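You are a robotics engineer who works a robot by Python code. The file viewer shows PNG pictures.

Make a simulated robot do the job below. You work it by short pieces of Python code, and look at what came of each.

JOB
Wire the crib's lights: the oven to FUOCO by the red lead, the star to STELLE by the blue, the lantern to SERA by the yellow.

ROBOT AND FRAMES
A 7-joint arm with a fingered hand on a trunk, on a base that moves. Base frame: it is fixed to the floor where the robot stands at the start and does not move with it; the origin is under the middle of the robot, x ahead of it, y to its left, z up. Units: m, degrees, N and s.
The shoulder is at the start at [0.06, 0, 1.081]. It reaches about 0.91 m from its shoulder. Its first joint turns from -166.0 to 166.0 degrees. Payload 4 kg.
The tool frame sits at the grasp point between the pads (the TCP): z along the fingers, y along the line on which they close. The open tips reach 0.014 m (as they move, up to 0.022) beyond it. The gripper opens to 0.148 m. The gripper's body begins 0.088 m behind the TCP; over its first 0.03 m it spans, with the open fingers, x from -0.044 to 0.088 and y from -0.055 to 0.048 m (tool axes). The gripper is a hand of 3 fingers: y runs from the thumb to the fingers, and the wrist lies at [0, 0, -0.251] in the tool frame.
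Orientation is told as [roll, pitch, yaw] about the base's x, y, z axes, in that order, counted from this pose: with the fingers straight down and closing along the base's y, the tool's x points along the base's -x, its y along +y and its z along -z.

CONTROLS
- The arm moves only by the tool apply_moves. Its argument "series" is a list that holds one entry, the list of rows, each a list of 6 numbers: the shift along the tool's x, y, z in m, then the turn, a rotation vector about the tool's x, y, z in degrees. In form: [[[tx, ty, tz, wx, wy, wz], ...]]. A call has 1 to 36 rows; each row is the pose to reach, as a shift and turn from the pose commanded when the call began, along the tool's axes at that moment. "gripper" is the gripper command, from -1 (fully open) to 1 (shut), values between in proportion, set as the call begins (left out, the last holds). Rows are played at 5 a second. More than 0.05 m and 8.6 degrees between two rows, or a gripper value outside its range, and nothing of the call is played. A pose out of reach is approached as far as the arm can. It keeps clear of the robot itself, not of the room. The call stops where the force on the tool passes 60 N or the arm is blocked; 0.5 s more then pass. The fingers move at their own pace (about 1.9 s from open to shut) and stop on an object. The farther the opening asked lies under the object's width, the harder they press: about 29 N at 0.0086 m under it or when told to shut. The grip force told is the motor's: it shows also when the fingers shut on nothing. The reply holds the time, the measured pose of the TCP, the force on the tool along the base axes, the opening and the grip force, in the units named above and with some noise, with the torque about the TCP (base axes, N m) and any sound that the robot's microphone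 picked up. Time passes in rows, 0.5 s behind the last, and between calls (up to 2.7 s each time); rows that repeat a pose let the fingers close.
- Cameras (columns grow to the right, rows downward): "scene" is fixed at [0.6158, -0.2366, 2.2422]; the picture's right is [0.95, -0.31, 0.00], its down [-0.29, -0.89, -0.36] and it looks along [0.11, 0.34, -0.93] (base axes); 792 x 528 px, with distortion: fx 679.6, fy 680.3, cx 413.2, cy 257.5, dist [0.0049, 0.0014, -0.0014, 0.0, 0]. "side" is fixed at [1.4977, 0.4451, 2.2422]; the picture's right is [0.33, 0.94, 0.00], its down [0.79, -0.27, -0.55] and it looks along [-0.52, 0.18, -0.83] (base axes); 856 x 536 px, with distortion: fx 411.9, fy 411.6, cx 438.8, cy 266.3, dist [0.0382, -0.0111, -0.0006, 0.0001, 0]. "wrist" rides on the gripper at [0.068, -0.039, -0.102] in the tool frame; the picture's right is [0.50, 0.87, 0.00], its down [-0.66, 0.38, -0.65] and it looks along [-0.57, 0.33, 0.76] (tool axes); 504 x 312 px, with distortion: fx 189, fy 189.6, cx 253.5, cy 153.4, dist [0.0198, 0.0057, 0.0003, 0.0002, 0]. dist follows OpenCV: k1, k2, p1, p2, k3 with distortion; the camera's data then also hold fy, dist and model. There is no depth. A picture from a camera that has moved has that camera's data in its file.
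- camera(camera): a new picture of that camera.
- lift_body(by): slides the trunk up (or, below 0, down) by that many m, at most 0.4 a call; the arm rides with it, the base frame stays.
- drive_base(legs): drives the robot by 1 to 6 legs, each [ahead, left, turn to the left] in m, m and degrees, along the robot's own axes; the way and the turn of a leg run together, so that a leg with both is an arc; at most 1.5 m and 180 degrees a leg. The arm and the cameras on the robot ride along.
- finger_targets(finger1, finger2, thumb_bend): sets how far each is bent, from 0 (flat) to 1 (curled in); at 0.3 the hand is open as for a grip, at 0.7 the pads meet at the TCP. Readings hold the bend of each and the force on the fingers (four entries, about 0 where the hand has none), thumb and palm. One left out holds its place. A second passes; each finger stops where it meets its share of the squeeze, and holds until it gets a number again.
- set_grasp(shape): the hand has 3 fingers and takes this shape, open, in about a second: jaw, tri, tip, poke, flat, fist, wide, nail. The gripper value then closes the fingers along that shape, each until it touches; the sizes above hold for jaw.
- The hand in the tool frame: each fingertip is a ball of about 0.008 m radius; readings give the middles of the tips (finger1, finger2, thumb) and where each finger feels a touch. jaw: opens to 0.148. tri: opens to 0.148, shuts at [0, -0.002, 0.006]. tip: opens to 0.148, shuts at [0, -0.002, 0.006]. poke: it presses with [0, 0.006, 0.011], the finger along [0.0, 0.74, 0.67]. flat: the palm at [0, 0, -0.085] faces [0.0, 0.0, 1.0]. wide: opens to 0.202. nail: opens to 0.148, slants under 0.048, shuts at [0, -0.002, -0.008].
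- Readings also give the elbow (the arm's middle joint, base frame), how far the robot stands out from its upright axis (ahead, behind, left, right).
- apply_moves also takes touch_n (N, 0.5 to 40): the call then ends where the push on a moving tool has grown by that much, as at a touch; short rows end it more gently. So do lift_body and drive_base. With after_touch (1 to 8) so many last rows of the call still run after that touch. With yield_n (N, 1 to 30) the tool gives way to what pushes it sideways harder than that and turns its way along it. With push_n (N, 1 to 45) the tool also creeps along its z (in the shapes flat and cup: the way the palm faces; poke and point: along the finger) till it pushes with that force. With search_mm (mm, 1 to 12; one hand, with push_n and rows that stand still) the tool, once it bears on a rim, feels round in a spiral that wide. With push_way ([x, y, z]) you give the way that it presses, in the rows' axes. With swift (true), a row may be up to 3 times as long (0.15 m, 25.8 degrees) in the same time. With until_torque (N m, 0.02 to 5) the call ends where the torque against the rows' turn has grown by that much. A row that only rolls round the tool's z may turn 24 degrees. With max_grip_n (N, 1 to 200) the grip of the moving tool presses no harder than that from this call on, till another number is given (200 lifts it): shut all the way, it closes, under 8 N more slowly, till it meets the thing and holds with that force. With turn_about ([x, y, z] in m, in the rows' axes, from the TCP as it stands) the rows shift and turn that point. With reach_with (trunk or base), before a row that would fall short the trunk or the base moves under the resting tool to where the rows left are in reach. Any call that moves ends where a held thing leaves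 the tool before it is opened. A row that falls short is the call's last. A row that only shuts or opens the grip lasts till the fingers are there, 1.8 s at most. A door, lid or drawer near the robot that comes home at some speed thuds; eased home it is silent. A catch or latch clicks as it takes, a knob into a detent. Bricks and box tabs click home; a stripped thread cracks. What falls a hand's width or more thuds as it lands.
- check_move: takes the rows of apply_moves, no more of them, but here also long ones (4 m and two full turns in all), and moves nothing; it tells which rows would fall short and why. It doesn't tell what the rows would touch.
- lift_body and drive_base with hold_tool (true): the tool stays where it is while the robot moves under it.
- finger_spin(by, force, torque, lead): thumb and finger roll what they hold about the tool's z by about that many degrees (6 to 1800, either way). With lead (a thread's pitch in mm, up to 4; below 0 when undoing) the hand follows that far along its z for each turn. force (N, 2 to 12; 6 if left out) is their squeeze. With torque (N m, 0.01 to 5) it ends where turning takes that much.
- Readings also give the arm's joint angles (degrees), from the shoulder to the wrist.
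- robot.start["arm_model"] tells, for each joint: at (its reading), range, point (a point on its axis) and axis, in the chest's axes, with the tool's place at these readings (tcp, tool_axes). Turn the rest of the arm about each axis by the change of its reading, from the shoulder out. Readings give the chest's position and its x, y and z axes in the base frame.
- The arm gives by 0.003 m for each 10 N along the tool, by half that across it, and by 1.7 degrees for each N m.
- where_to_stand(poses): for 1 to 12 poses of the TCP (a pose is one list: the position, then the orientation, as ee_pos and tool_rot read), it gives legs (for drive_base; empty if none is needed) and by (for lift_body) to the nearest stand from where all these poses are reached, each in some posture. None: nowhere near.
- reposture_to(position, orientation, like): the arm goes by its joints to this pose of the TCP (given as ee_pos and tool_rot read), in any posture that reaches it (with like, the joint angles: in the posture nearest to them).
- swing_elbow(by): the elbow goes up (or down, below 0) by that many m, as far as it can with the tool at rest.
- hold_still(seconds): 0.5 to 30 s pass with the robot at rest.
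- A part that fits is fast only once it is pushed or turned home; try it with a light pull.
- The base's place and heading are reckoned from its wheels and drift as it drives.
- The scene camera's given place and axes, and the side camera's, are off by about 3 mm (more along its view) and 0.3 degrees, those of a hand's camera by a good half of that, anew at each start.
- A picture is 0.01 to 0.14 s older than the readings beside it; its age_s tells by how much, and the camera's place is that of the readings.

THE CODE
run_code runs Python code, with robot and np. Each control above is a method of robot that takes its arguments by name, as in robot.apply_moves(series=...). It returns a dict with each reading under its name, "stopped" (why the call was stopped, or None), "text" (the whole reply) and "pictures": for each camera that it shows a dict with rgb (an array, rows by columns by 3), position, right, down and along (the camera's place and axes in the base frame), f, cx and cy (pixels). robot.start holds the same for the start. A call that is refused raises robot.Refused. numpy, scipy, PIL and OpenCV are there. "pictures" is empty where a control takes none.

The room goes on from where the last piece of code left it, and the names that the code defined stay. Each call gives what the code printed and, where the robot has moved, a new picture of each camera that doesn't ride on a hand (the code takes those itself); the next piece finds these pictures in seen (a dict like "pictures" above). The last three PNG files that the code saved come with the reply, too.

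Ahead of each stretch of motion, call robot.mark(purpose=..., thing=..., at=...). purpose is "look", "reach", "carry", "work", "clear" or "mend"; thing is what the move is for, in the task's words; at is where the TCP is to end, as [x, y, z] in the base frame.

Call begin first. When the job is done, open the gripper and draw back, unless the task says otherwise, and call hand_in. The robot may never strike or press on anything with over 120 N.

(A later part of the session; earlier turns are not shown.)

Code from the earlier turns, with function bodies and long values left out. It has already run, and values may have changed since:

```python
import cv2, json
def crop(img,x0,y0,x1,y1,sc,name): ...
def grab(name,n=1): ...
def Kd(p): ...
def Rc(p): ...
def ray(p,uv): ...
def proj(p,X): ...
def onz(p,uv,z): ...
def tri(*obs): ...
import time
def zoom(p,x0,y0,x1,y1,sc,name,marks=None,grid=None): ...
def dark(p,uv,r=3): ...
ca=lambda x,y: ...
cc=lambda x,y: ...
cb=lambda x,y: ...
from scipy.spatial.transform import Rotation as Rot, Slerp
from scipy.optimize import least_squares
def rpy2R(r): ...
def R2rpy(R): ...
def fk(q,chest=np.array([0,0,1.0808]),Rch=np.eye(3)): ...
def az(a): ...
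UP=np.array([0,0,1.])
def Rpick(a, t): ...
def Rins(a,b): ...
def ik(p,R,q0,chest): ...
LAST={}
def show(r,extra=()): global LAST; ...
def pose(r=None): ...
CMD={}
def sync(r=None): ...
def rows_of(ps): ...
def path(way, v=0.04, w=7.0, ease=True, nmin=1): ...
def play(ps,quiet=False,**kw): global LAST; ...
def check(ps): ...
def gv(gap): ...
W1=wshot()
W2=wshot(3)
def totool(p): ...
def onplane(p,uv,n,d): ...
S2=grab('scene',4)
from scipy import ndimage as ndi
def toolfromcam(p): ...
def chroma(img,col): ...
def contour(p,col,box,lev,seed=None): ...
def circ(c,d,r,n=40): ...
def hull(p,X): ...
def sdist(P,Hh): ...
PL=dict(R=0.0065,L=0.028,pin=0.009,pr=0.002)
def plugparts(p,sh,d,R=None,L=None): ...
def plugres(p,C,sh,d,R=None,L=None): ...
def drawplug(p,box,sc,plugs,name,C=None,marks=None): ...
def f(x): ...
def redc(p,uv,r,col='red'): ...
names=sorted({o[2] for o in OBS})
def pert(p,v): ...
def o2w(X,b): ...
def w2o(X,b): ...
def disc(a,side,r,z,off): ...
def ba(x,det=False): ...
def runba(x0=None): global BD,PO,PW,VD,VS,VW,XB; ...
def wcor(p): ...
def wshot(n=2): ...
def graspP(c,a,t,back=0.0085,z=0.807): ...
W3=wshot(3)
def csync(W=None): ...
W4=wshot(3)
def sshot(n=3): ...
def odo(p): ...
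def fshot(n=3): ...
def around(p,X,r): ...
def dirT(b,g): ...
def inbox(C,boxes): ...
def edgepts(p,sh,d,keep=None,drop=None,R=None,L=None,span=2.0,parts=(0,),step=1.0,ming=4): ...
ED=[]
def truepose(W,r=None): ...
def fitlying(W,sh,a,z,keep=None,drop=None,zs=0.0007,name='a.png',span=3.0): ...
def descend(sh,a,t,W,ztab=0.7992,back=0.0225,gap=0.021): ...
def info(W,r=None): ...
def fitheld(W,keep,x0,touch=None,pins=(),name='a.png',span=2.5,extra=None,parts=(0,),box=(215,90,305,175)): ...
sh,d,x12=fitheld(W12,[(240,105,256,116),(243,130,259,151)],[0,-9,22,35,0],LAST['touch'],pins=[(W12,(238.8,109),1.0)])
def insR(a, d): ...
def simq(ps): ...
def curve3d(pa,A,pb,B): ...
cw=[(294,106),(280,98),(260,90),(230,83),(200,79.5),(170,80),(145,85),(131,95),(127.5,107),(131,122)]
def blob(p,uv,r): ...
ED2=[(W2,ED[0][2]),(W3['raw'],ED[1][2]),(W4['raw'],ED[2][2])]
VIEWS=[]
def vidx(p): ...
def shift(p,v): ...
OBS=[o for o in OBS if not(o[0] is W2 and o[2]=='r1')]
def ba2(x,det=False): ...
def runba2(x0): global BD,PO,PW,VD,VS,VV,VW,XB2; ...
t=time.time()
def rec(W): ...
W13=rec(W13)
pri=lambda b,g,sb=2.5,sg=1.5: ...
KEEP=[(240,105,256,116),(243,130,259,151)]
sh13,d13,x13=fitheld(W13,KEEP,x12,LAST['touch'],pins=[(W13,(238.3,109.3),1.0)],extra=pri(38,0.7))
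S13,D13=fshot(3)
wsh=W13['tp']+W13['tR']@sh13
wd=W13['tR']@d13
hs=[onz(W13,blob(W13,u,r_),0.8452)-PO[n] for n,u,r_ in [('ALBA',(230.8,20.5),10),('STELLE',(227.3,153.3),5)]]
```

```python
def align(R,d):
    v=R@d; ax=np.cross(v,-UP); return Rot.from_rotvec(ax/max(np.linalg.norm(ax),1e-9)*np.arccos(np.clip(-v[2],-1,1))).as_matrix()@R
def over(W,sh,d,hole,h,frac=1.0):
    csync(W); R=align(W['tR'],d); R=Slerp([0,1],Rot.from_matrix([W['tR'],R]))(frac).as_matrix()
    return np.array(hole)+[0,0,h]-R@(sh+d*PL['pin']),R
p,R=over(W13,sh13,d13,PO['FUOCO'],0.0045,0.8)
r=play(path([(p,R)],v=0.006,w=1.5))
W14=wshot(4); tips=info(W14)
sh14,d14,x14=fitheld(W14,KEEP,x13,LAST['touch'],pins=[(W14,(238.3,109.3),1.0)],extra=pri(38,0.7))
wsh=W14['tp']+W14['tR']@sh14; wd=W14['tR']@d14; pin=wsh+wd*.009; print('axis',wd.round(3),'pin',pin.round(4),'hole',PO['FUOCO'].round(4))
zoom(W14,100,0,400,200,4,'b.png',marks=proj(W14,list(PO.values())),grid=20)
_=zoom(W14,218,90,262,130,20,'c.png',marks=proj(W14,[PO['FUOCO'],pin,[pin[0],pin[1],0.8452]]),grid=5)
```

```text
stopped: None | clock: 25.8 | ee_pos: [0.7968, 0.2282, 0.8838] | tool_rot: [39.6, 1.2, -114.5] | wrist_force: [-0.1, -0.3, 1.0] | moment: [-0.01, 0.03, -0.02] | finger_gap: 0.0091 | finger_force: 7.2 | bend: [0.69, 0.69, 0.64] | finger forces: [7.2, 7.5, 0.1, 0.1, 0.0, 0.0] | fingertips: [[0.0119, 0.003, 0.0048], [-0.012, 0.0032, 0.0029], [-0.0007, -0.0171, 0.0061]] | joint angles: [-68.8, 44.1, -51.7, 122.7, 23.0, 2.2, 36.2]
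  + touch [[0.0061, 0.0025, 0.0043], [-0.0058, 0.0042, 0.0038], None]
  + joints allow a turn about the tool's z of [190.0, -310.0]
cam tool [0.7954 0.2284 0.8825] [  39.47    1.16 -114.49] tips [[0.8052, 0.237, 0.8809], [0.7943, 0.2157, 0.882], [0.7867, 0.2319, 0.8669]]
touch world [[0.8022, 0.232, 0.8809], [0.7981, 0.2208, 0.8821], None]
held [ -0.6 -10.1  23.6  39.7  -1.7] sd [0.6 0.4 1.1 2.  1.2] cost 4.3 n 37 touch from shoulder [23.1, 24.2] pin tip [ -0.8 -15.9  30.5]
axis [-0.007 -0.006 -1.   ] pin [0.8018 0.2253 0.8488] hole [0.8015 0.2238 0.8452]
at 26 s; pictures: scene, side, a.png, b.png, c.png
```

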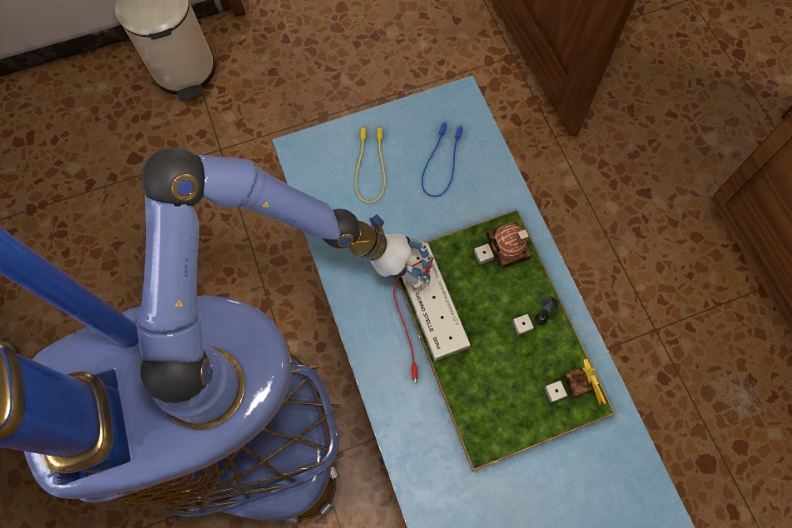

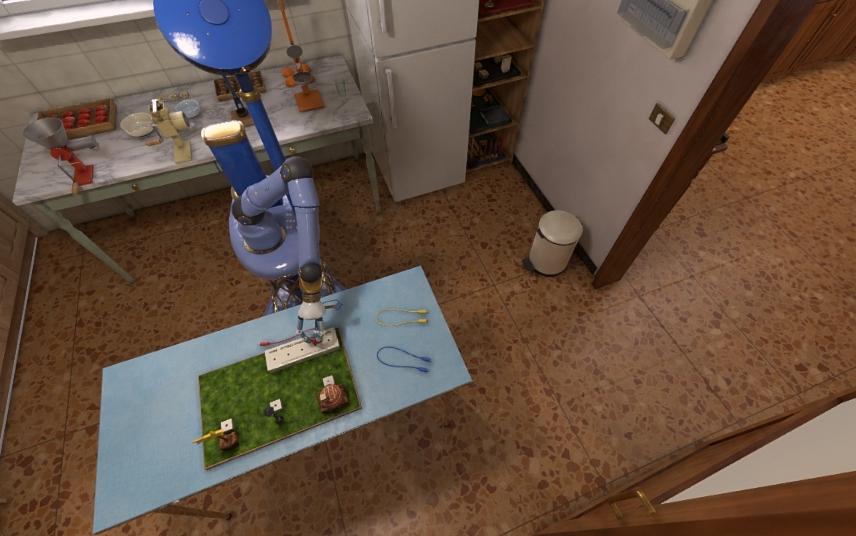

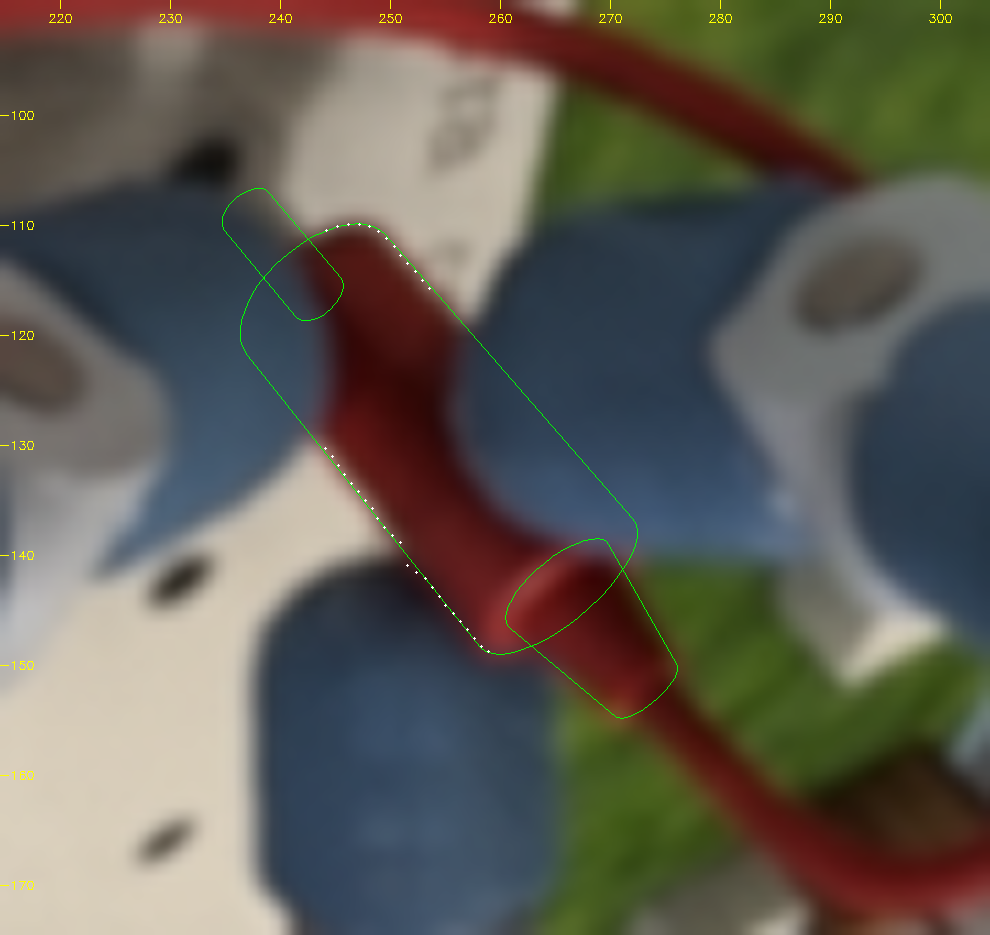

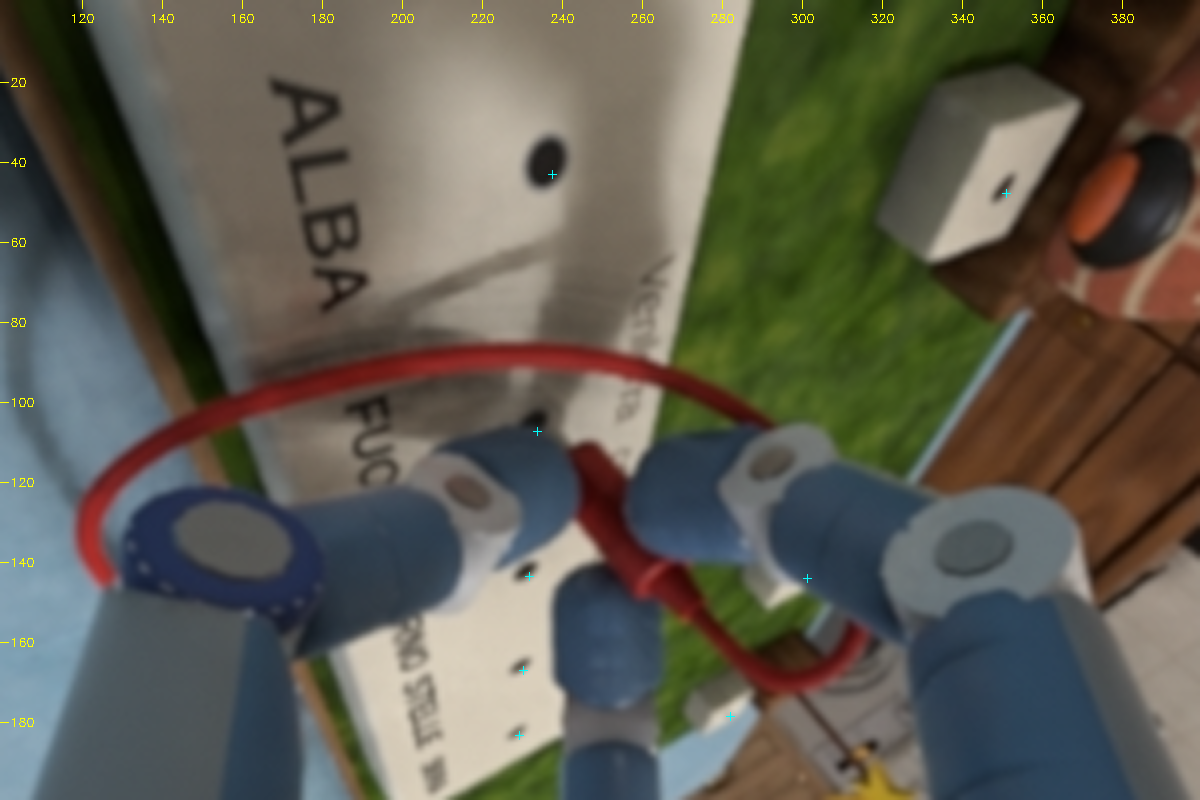

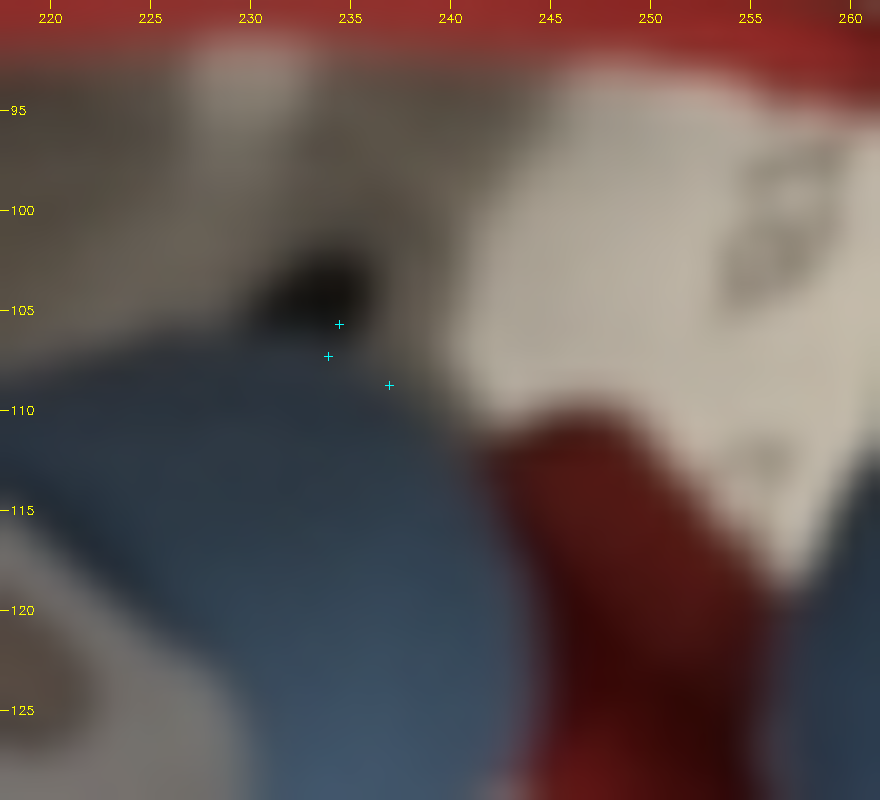

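```python
def pnp(W,obs,extra=None,ps=1.0):
    def f(v):
        c=shift(W,v); res=[(proj(c,PO[n] if isinstance(n,str) else n)[0]-u)/sg for n,u,sg in obs]
        return np.r_[np.concatenate(res) if res else [],v/[ps,ps,ps,.1,.1,.1],extra(c) if extra else []]
    r=least_squares(f,np.zeros(6)); v=r.x; sd=np.sqrt(np.diag(np.linalg.inv(r.jac.T@r.jac))); print('pnp',v.round(2),'sd',sd[:3].round(2),'cost',round(r.cost,1))
    c=shift(W,v); Rn=Rot.from_rotvec(np.radians(v[3:])).as_matrix(); c['tR']=Rn@W['tR']; c['tp']=c['position']+Rn@(W['tp']-W['position']); return c
def holes(W,spec): return [(n,blob(W,proj(W,PO[n])[0]+np.array(o),r_),sg) for n,r_,sg,o in spec]
ob=holes(W14,[('ALBA',10,.2,(-1,-3)),('GIORNO',5,.25,(-1,-1)),('STELLE',4,.25,(-1,-1)),('SERA',4,.25,(0,-1)),('oven',5,.35,(0,-1))])
C14=pnp(W14,ob); pin=C14['tp']+C14['tR']@(sh14+d14*.009); print('pin-hole',((pin-PO['FUOCO'])*1000).round(1))
_=zoom(W14,218,90,262,130,20,'c.png',marks=proj(C14,[PO['FUOCO'],pin,[pin[0],pin[1],0.8452]]),grid=5)
```

```text
pnp [ 1.85 -1.42  0.56 -0.2   0.77  0.12] sd [0.24 0.18 0.34] cost 127.8
pin-hole [ 1.2 -0.1  3.7]
at 26 s; pictures: c.png
```

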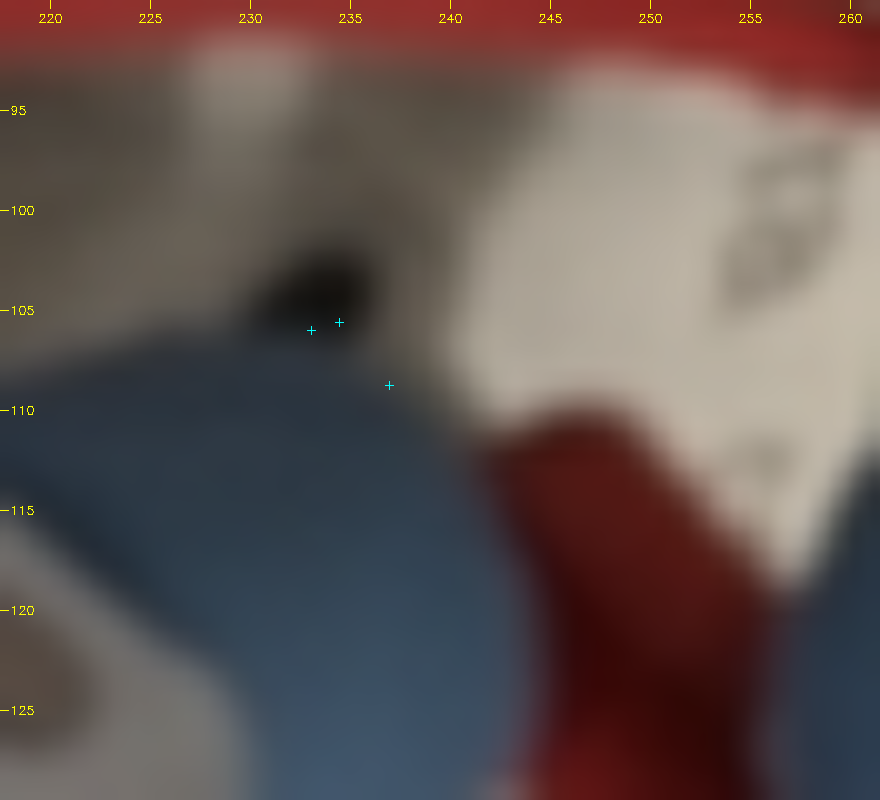

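```python
for n,u,sg in ob: print(n,u.round(1),(proj(W14,PO[n])[0]-u).round(2),(proj(C14,PO[n])[0]-u).round(2))
_=zoom(W14,205,130,305,205,10,'c.png',marks=[u for n,u,s_ in ob],grid=5)
```

```text
ALBA [236.3  40.1] [1.33 2.98] [0.53 0.17]
GIORNO [230.9 142.2] [0.85 1.4 ] [0.02 0.62]
STELLE [229.6 166. ] [0.81 0.99] [-0.01  0.47]
SERA [228.7 182.6] [0.74 0.79] [-0.08  0.41]
oven [355.7  51.2] [-4.56 -3.32] [-2.75 -3.56]
at 26 s; pictures: c.png
```

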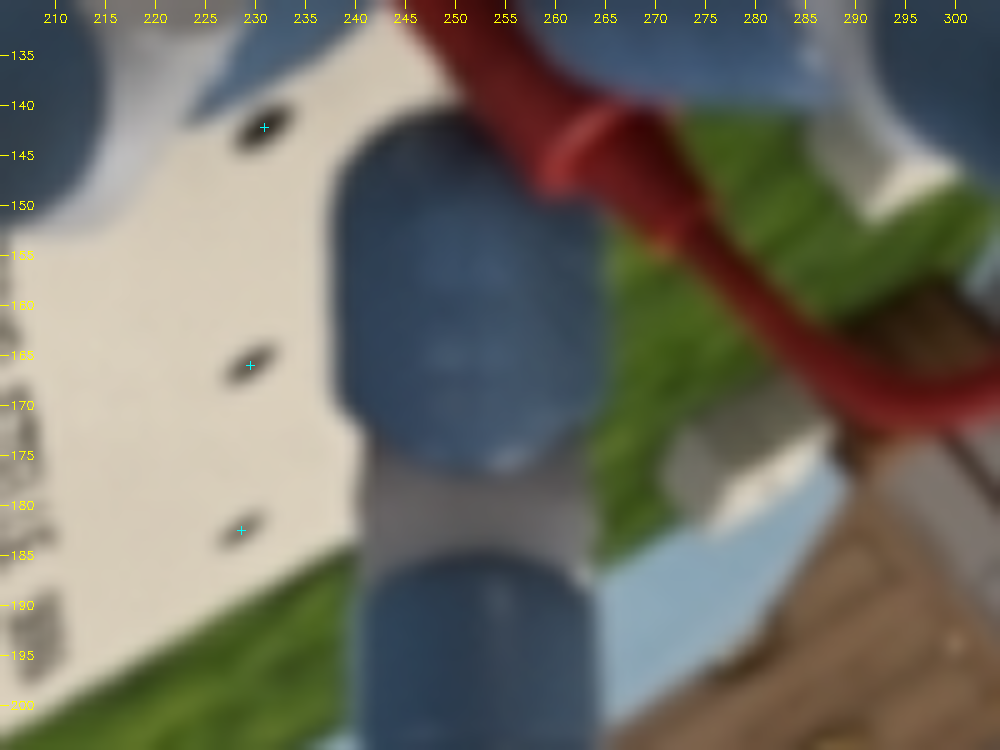

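```python
def blob(p,uv,r):
    g=p['rgb'].astype(float).mean(2); x,y=int(round(uv[0])),int(round(uv[1])); k=6
    w=cv2.resize(g[y-r:y+r+1,x-r:x+r+1],None,fx=k,fy=k,interpolation=cv2.INTER_CUBIC)
    yy,xx=np.mgrid[:w.shape[0],:w.shape[1]]; rr=np.hypot(yy-w.shape[0]/2,xx-w.shape[1]/2)/k
    wc=np.where(rr<r*0.7,w,1e9); bg=np.median(np.r_[w[0],w[-1],w[:,0],w[:,-1]]); lo=wc.min()
    l,_=ndi.label(w<(bg+lo)/2); m=l==l[np.unravel_index(wc.argmin(),w.shape)]
    yy,xx=np.nonzero(m); return np.array([(xx.mean()+.5)/k-.5+x-r,(yy.mean()+.5)/k-.5+y-r])
ob=holes(W14,[('ALBA',10,.2,(-1,-3)),('GIORNO',5,.25,(-1,-1)),('STELLE',4,.25,(-1,-1)),('SERA',4,.25,(0,-1)),('oven',4,.35,(0,-1))])
C14=pnp(W14,ob); pin=C14['tp']+C14['tR']@(sh14+d14*.009); e=pin-PO['FUOCO']; print('pin-hole',(e*1000).round(1))
for n,u,sg in ob: print(n,u.round(1),(proj(C14,PO[n])[0]-u).round(2))
assert np.linalg.norm(e[:2])<0.002
robot.mark(purpose='work',thing='red lead, first plug into FUOCO',at=[float(v) for v in W14['tp']-e-[0,0,0.009]])
csync(W14); p0=CMD['p']-[e[0],e[1],0]
r=play([(p0-[0,0,z],CMD['R']) for z in np.r_[0.0007,0.0015,np.arange(0.0025,0.0136,0.001)]],touch_n=4)
W15=wshot(4); tips=info(W15); print('went down',(W14['tp']-W15['tp']).round(4))
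drawplug(totool(W15),(215,85,305,175),11,[(sh14,d14)],'a.png')
_=zoom(W15,100,0,400,200,4,'b.png',marks=proj(W15,list(PO.values())),grid=20)
```

```text
pnp [ 0.14 -1.04  1.16 -0.01 -0.02  0.07] sd [0.25 0.19 0.35] cost 1.9
pin-hole [0.7 0.5 4.8]
ALBA [236.3  40.1] [-0.02  0.07]
GIORNO [230.9 142.2] [-0.04  0.05]
STELLE [229.6 166. ] [ 0.03 -0.05]
SERA [228.7 182.6] [ 0.03 -0.04]
oven [350.3  46.7] [ 0.17 -0.19]
stopped: stopped in row 12: the force on the tool changed by as much as was asked; the commanded pose now lies on the row's line, as far along as the tool got | clock: 28.7 | ee_pos: [0.795, 0.2279, 0.8767] | tool_rot: [39.6, 1.2, -114.5] | wrist_force: [-0.5, -0.3, 2.4] | moment: [0.02, 0.01, 0.01] | finger_gap: 0.0092 | finger_force: 7.6 | bend: [0.69, 0.69, 0.64] | finger forces: [7.6, 8.0, 0.0, 0.1, 0.1, 0.0] | fingertips: [[0.0119, 0.003, 0.0048], [-0.0118, 0.0046, 0.0043], [-0.0007, -0.0171, 0.0061]] | joint angles: [-68.1, 45.0, -50.4, 122.8, 23.3, 1.1, 36.4]
  + touch [[0.0067, 0.0039, 0.0043], [-0.0061, 0.005, 0.0049], None]
  + joints allow a turn about the tool's z of [190.0, -310.0]
  + stopped in row 12 the force on the tool changed by as much as was asked; the commanded pose now lies on the row's line, as far along as the tool got
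cam tool [0.794  0.228  0.8751] [  39.42    1.18 -114.5 ] tips [[0.8039, 0.2367, 0.8735], [0.7949, 0.2147, 0.8744], [0.7854, 0.2315, 0.8595]]
touch world [[0.802, 0.2317, 0.8744], [0.7979, 0.2196, 0.8743], None]
went down [0.0014 0.0004 0.0074]
at 29 s; pictures: scene, side, a.png, b.png
```

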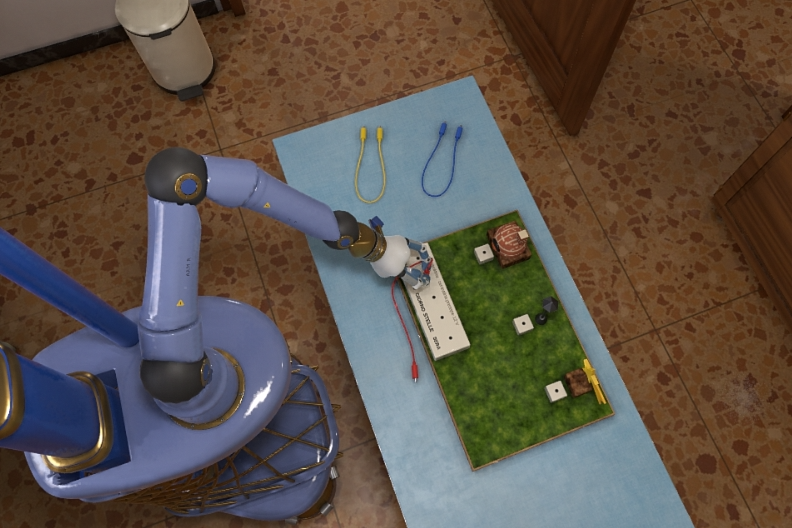

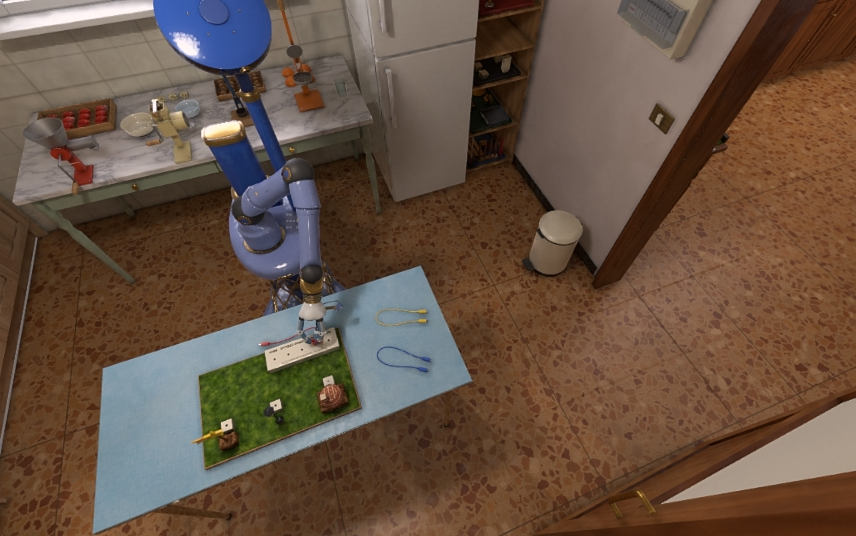

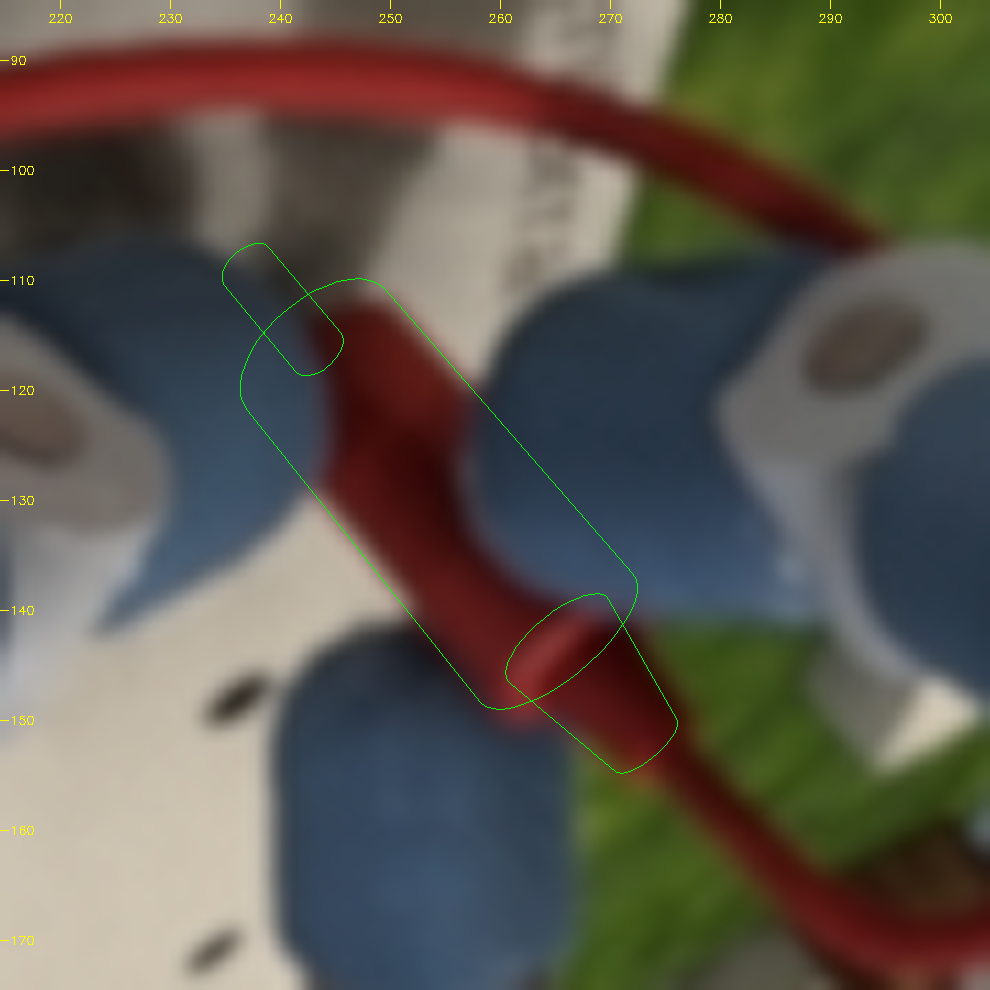

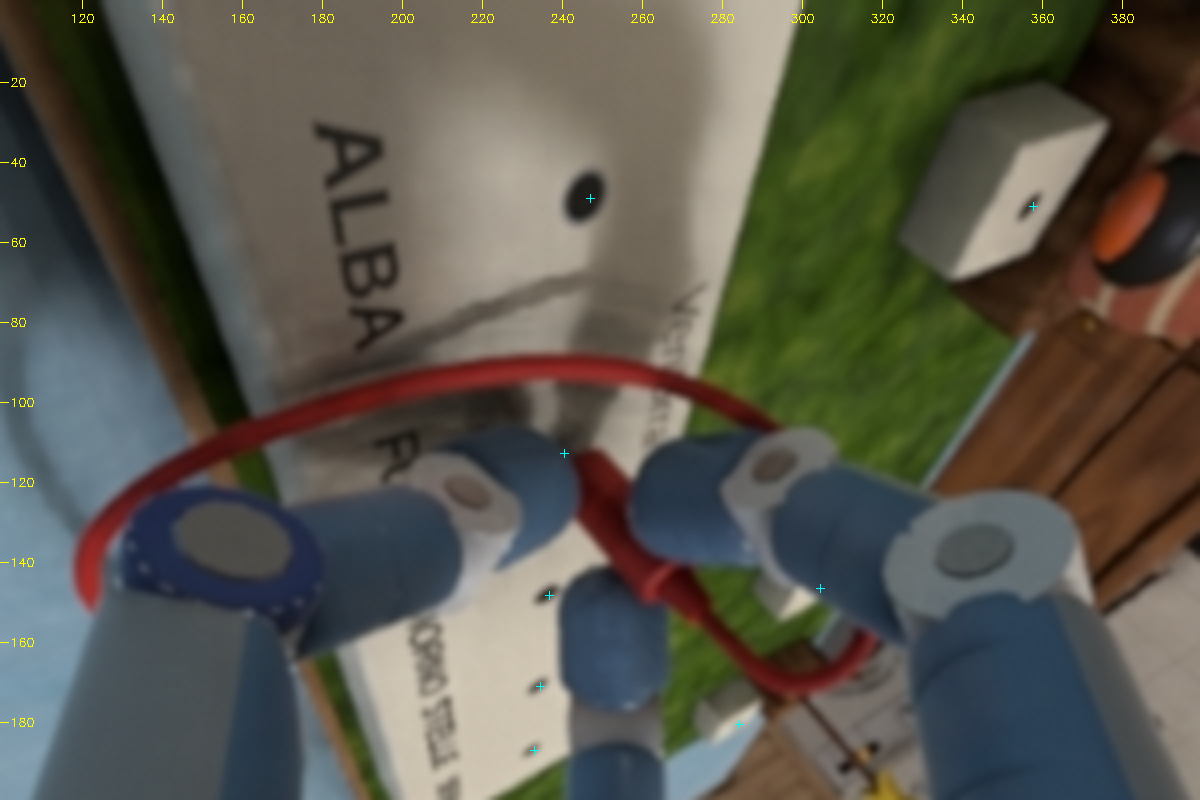

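```python
SP=[('ALBA',10,.2,(-1,-1)),('GIORNO',4,.25,(-1,0)),('STELLE',4,.25,(-1,0)),('SERA',4,.25,(0,0)),('oven',4,.35,(0,0))]
C15=pnp(W15,holes(W15,SP))
sh15,d15,x15=fitheld(W15,[(240,105,258,119),(243,130,261,153)],x14+[0,1,-1,0,0],LAST['touch'],extra=pri(39,-1,3,2))
pin=C15['tp']+C15['tR']@(sh15+d15*.009); print('pin-hole',((pin-PO['FUOCO'])*1000).round(1),(C15['tR']@d15).round(3),'tool moved',((C15['tp']-C14['tp'])*1000).round(1))
im=W15['rgb'].astype(float); im=(255*(im/255)**0.6).astype(np.uint8)
_=zoom(im,222,92,262,130,22,'c.png',marks=proj(C15,[PO['FUOCO'],pin]),grid=5)
S15,D15=fshot(3); wsh=C15['tp']+C15['tR']@sh15; wd=C15['tR']@d15
_=drawplug(D15,around(D15,wsh,14),30,[(wsh,wd)],'b.png',marks=proj(D15,[PO['FUOCO'],PO['GIORNO']]))
```

```text
pnp [ 0.25 -0.05  0.49 -0.02 -0.02  0.08] sd [0.25 0.19 0.33] cost 1.1
held [-0.9 -8.4 22.5 39.7 -3. ] sd [0.7 0.5 1.3 2.5 1.5] cost 5.0 n 41 touch from shoulder [22.2, 21.8] pin tip [ -1.4 -14.2  29.4]
pin-hole [-0.3  0.4 -1.3] [-0.018 -0.027 -0.999] tool moved [-1.2  0.6 -8.1]
at 29 s; pictures: a.png, c.png, b.png
```

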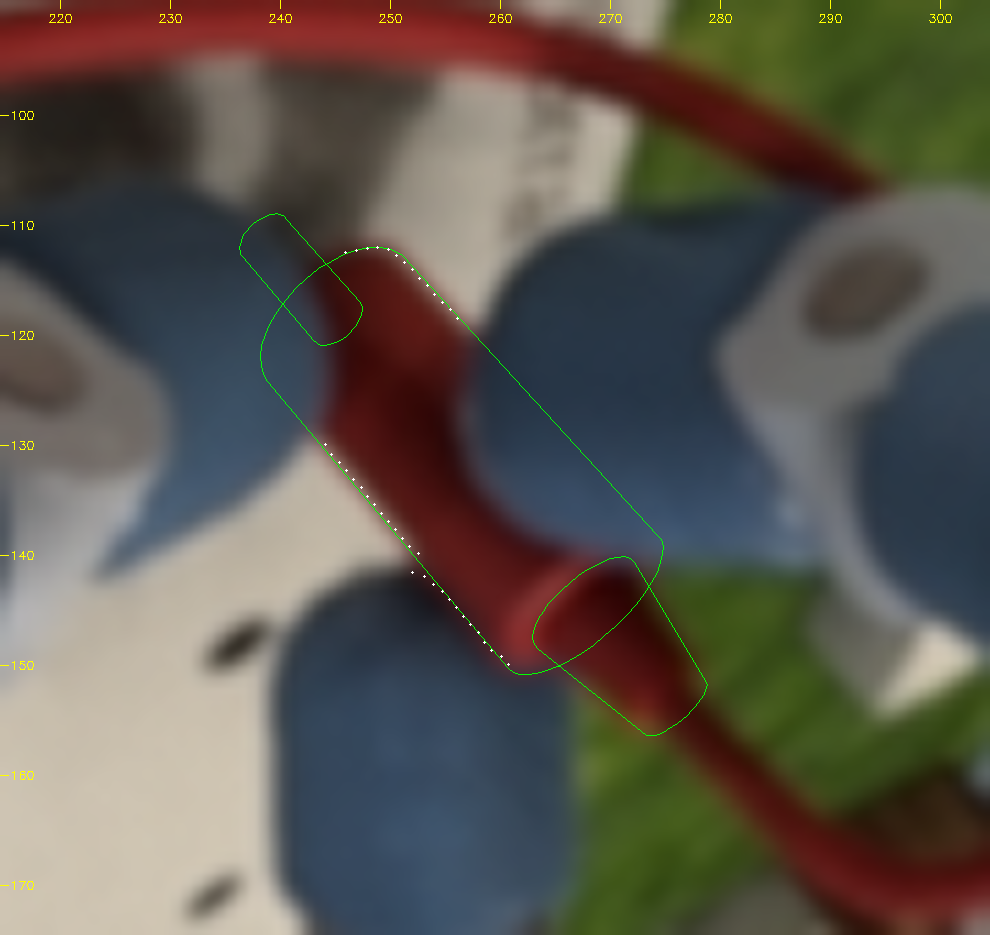

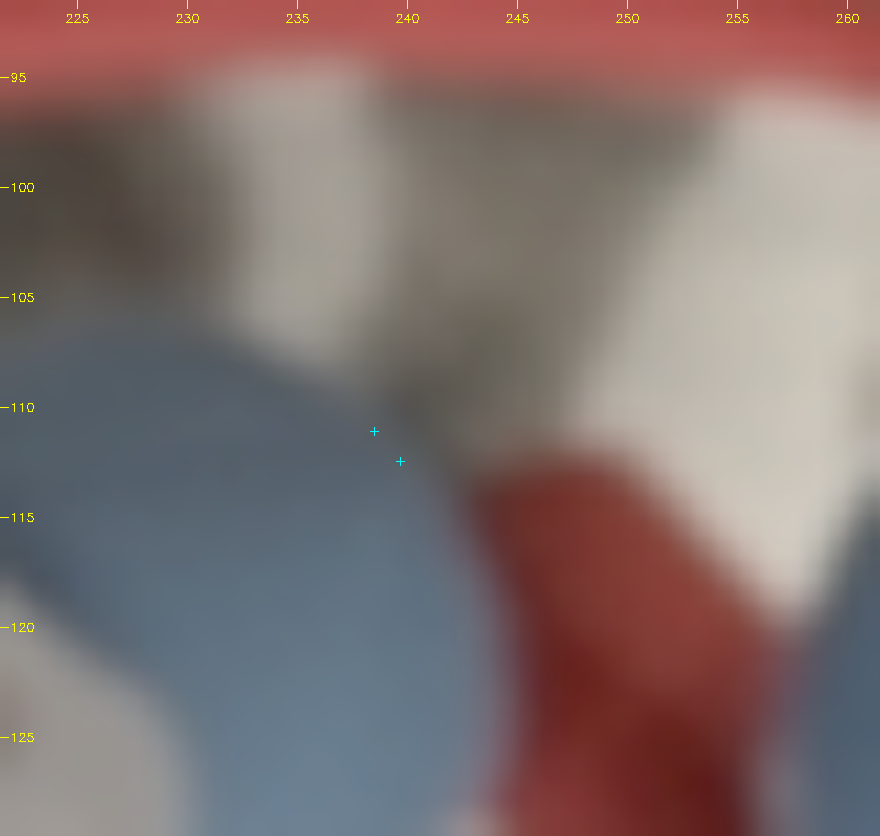

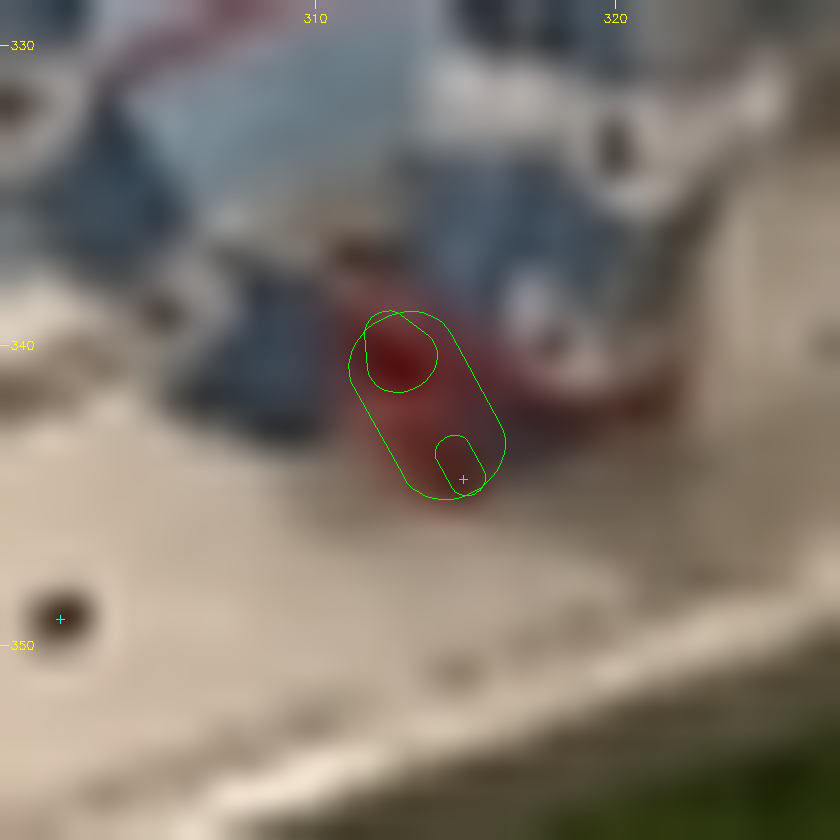

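```python
def state(name,x0,hole,spec,keep=None,top=None):
    W=wshot(4); C=pnp(W,holes(W,spec))
    sh,d,x=fitheld(W,keep or [(238,105,260,122),(243,130,263,155)],x0,LAST.get('touch'),extra=pri(x0[3],x0[4],4,2),name=name)
    pin=C['tp']+C['tR']@(sh+d*.009); print('pin-hole',((pin-PO[hole])*1000).round(1),'axis',(C['tR']@d).round(3),'tool',C['tp'].round(4)); return W,C,sh,d,x
csync(W15)
r=play([(CMD['p']-[0,0,z],CMD['R']) for z in np.arange(0.001,0.0061,0.001)],touch_n=6)
W16,C16,sh16,d16,x16=state('a.png',x15,'FUOCO',SP)
```

```text
stopped: stopped in row 6: the force on the tool changed by as much as was asked; the commanded pose now lies on the row's line, as far along as the tool got | clock: 30.7 | ee_pos: [0.7956, 0.2271, 0.8747] | tool_rot: [39.6, 1.2, -114.5] | wrist_force: [0.5, -0.4, 2.7] | moment: [0.0, 0.01, 0.0] | finger_gap: 0.0096 | finger_force: 7.7 | bend: [0.69, 0.68, 0.64] | finger forces: [7.3, 7.9, 0.0, 0.0, 0.0, 0.0] | fingertips: [[0.0103, 0.0036, 0.0036], [-0.0124, 0.0048, 0.0035], [-0.0007, -0.0171, 0.0061]] | joint angles: [-67.7, 45.2, -50.1, 122.6, 23.4, 0.9, 36.4]
  + touch [[0.0062, 0.0051, 0.0038], [-0.0077, 0.0061, 0.0051], None]
  + joints allow a turn about the tool's z of [190.0, -310.0]
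  + stopped in row 6 the force on the tool changed by as much as was asked; the commanded pose now lies on the row's line, as far along as the tool got
pnp [ 0.08 -1.19  0.4  -0.02 -0.01  0.  ] sd [0.24 0.18 0.33] cost 0.9
held [-2.3 -8.1 23.7 41.4 -3.9] sd [0.6 0.5 1.1 2.3 1.3] cost 4.9 n 47 touch from shoulder [24.1, 22.9] pin tip [ -2.9 -14.   30.4]
pin-hole [ 0.8 -1.2 -3.8] axis [-0.05  -0.028 -0.998] tool [0.7954 0.2281 0.8738]
at 31 s; pictures: scene, side, a.png
```

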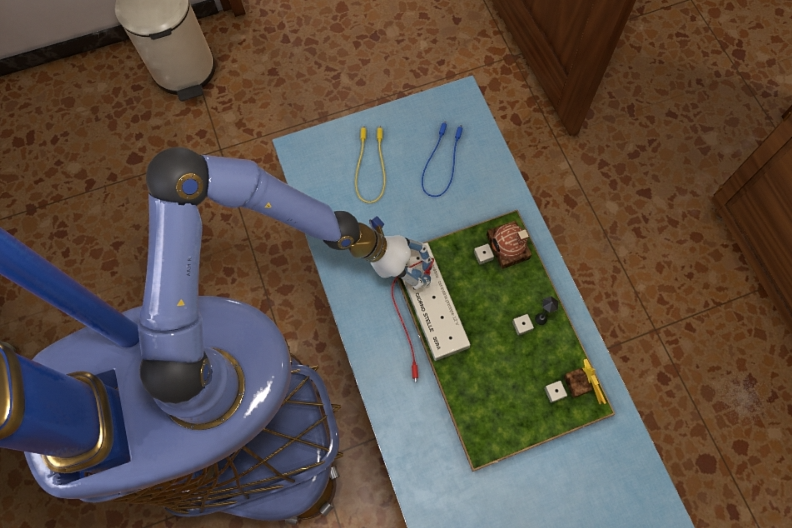

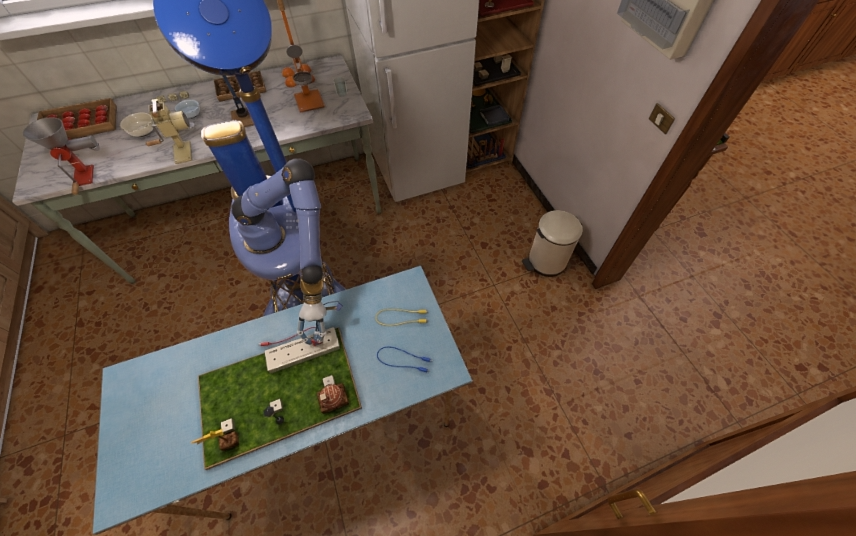

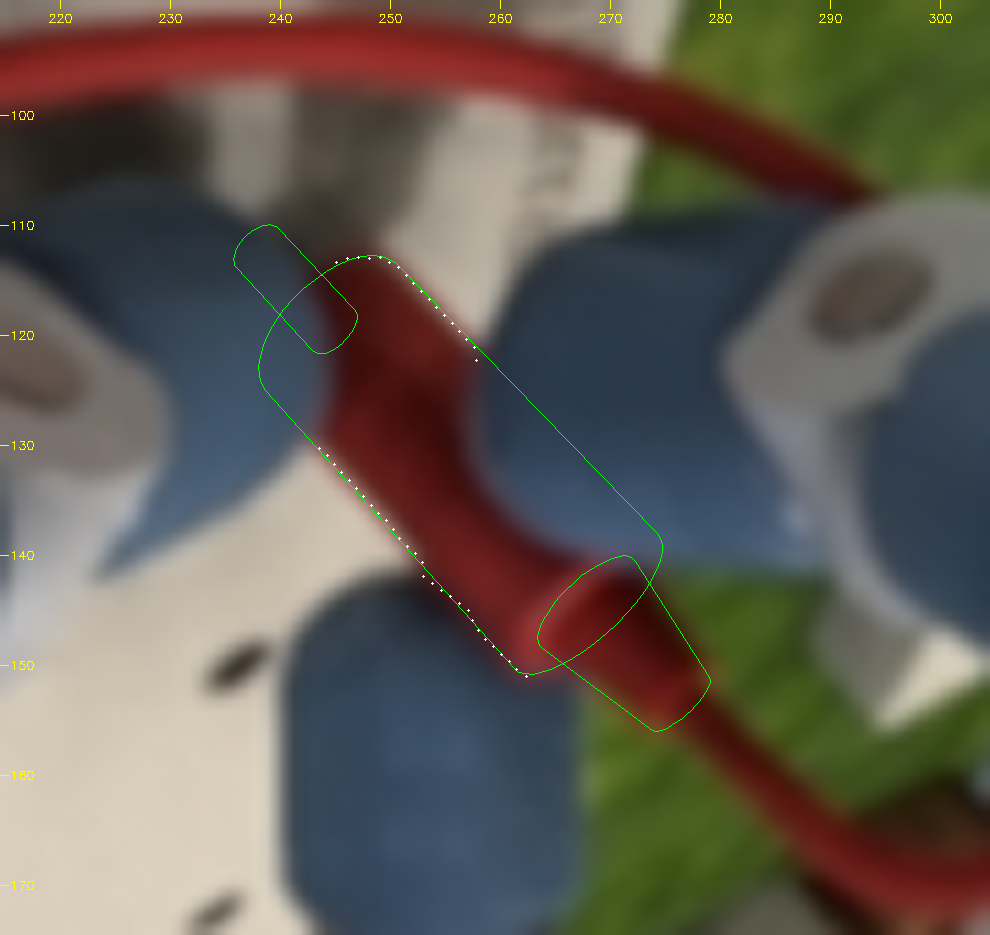

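```python
def swing(deg,pv,n=6,dz=0.0):
    # turn the hand toward upright about the line between the two fingers (pv in the tool frame)
    p0,R0_=CMD['p'],CMD['R']; ax=R0_[:,0]; P=p0+R0_@pv
    sgn=1 if (Rot.from_rotvec(ax*0.01).as_matrix()@R0_)[2,2]<R0_[2,2] else -1; out=[]
    for u in np.arange(1,n+1)/n:
        R=Rot.from_rotvec(ax*sgn*np.radians(deg)*u).as_matrix()@R0_; out.append((P-R@pv-[0,0,dz*u],R))
    return out
csync(W16); pv=np.array([-0.0007,0.0052,0.0040])
ps=swing(22,pv,7,0.0005); print(R2rpy(ps[-1][1]).round(1))
r=play(ps)
W17=wshot(4); info(W17)
_=zoom(W17,100,0,400,200,4,'b.png',marks=proj(W17,list(PO.values())),grid=20)
_=drawplug(W17,(215,85,305,175),11,[(PO['FUOCO']+[0,0,0.0065],-UP)],'a.png')
```

```text
[  17.4    1.2 -114.4]
stopped: None | clock: 32.5 | ee_pos: [0.7955, 0.2273, 0.8757] | tool_rot: [17.5, 1.2, -114.8] | wrist_force: [0.4, 0.4, 3.2] | moment: [-0.02, -0.06, 0.02] | finger_gap: 0.0099 | finger_force: 7.5 | bend: [0.69, 0.69, 0.64] | finger forces: [7.0, 6.7, 0.0, 0.1, 0.0, 0.0] | fingertips: [[0.0103, 0.0036, 0.0036], [-0.0124, 0.0048, 0.0035], [-0.0007, -0.0171, 0.0061]] | joint angles: [-45.3, 37.1, -35.0, 110.1, 21.3, 25.6, 25.4]
  + touch [[0.0064, 0.0053, 0.0041], [-0.0057, 0.0071, 0.0035], None]
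  + joints allow a turn about the tool's z of [180.0, -260.0]
cam tool [0.795  0.2276 0.8741] [  17.67    1.24 -114.8 ] tips [[0.8034, 0.2351, 0.872], [0.7949, 0.2141, 0.872], [0.7816, 0.2333, 0.8631]]
touch world [[0.8034, 0.2308, 0.8719], [0.7997, 0.2192, 0.8728], None]
at 32 s; pictures: scene, side, b.png, a.png
```

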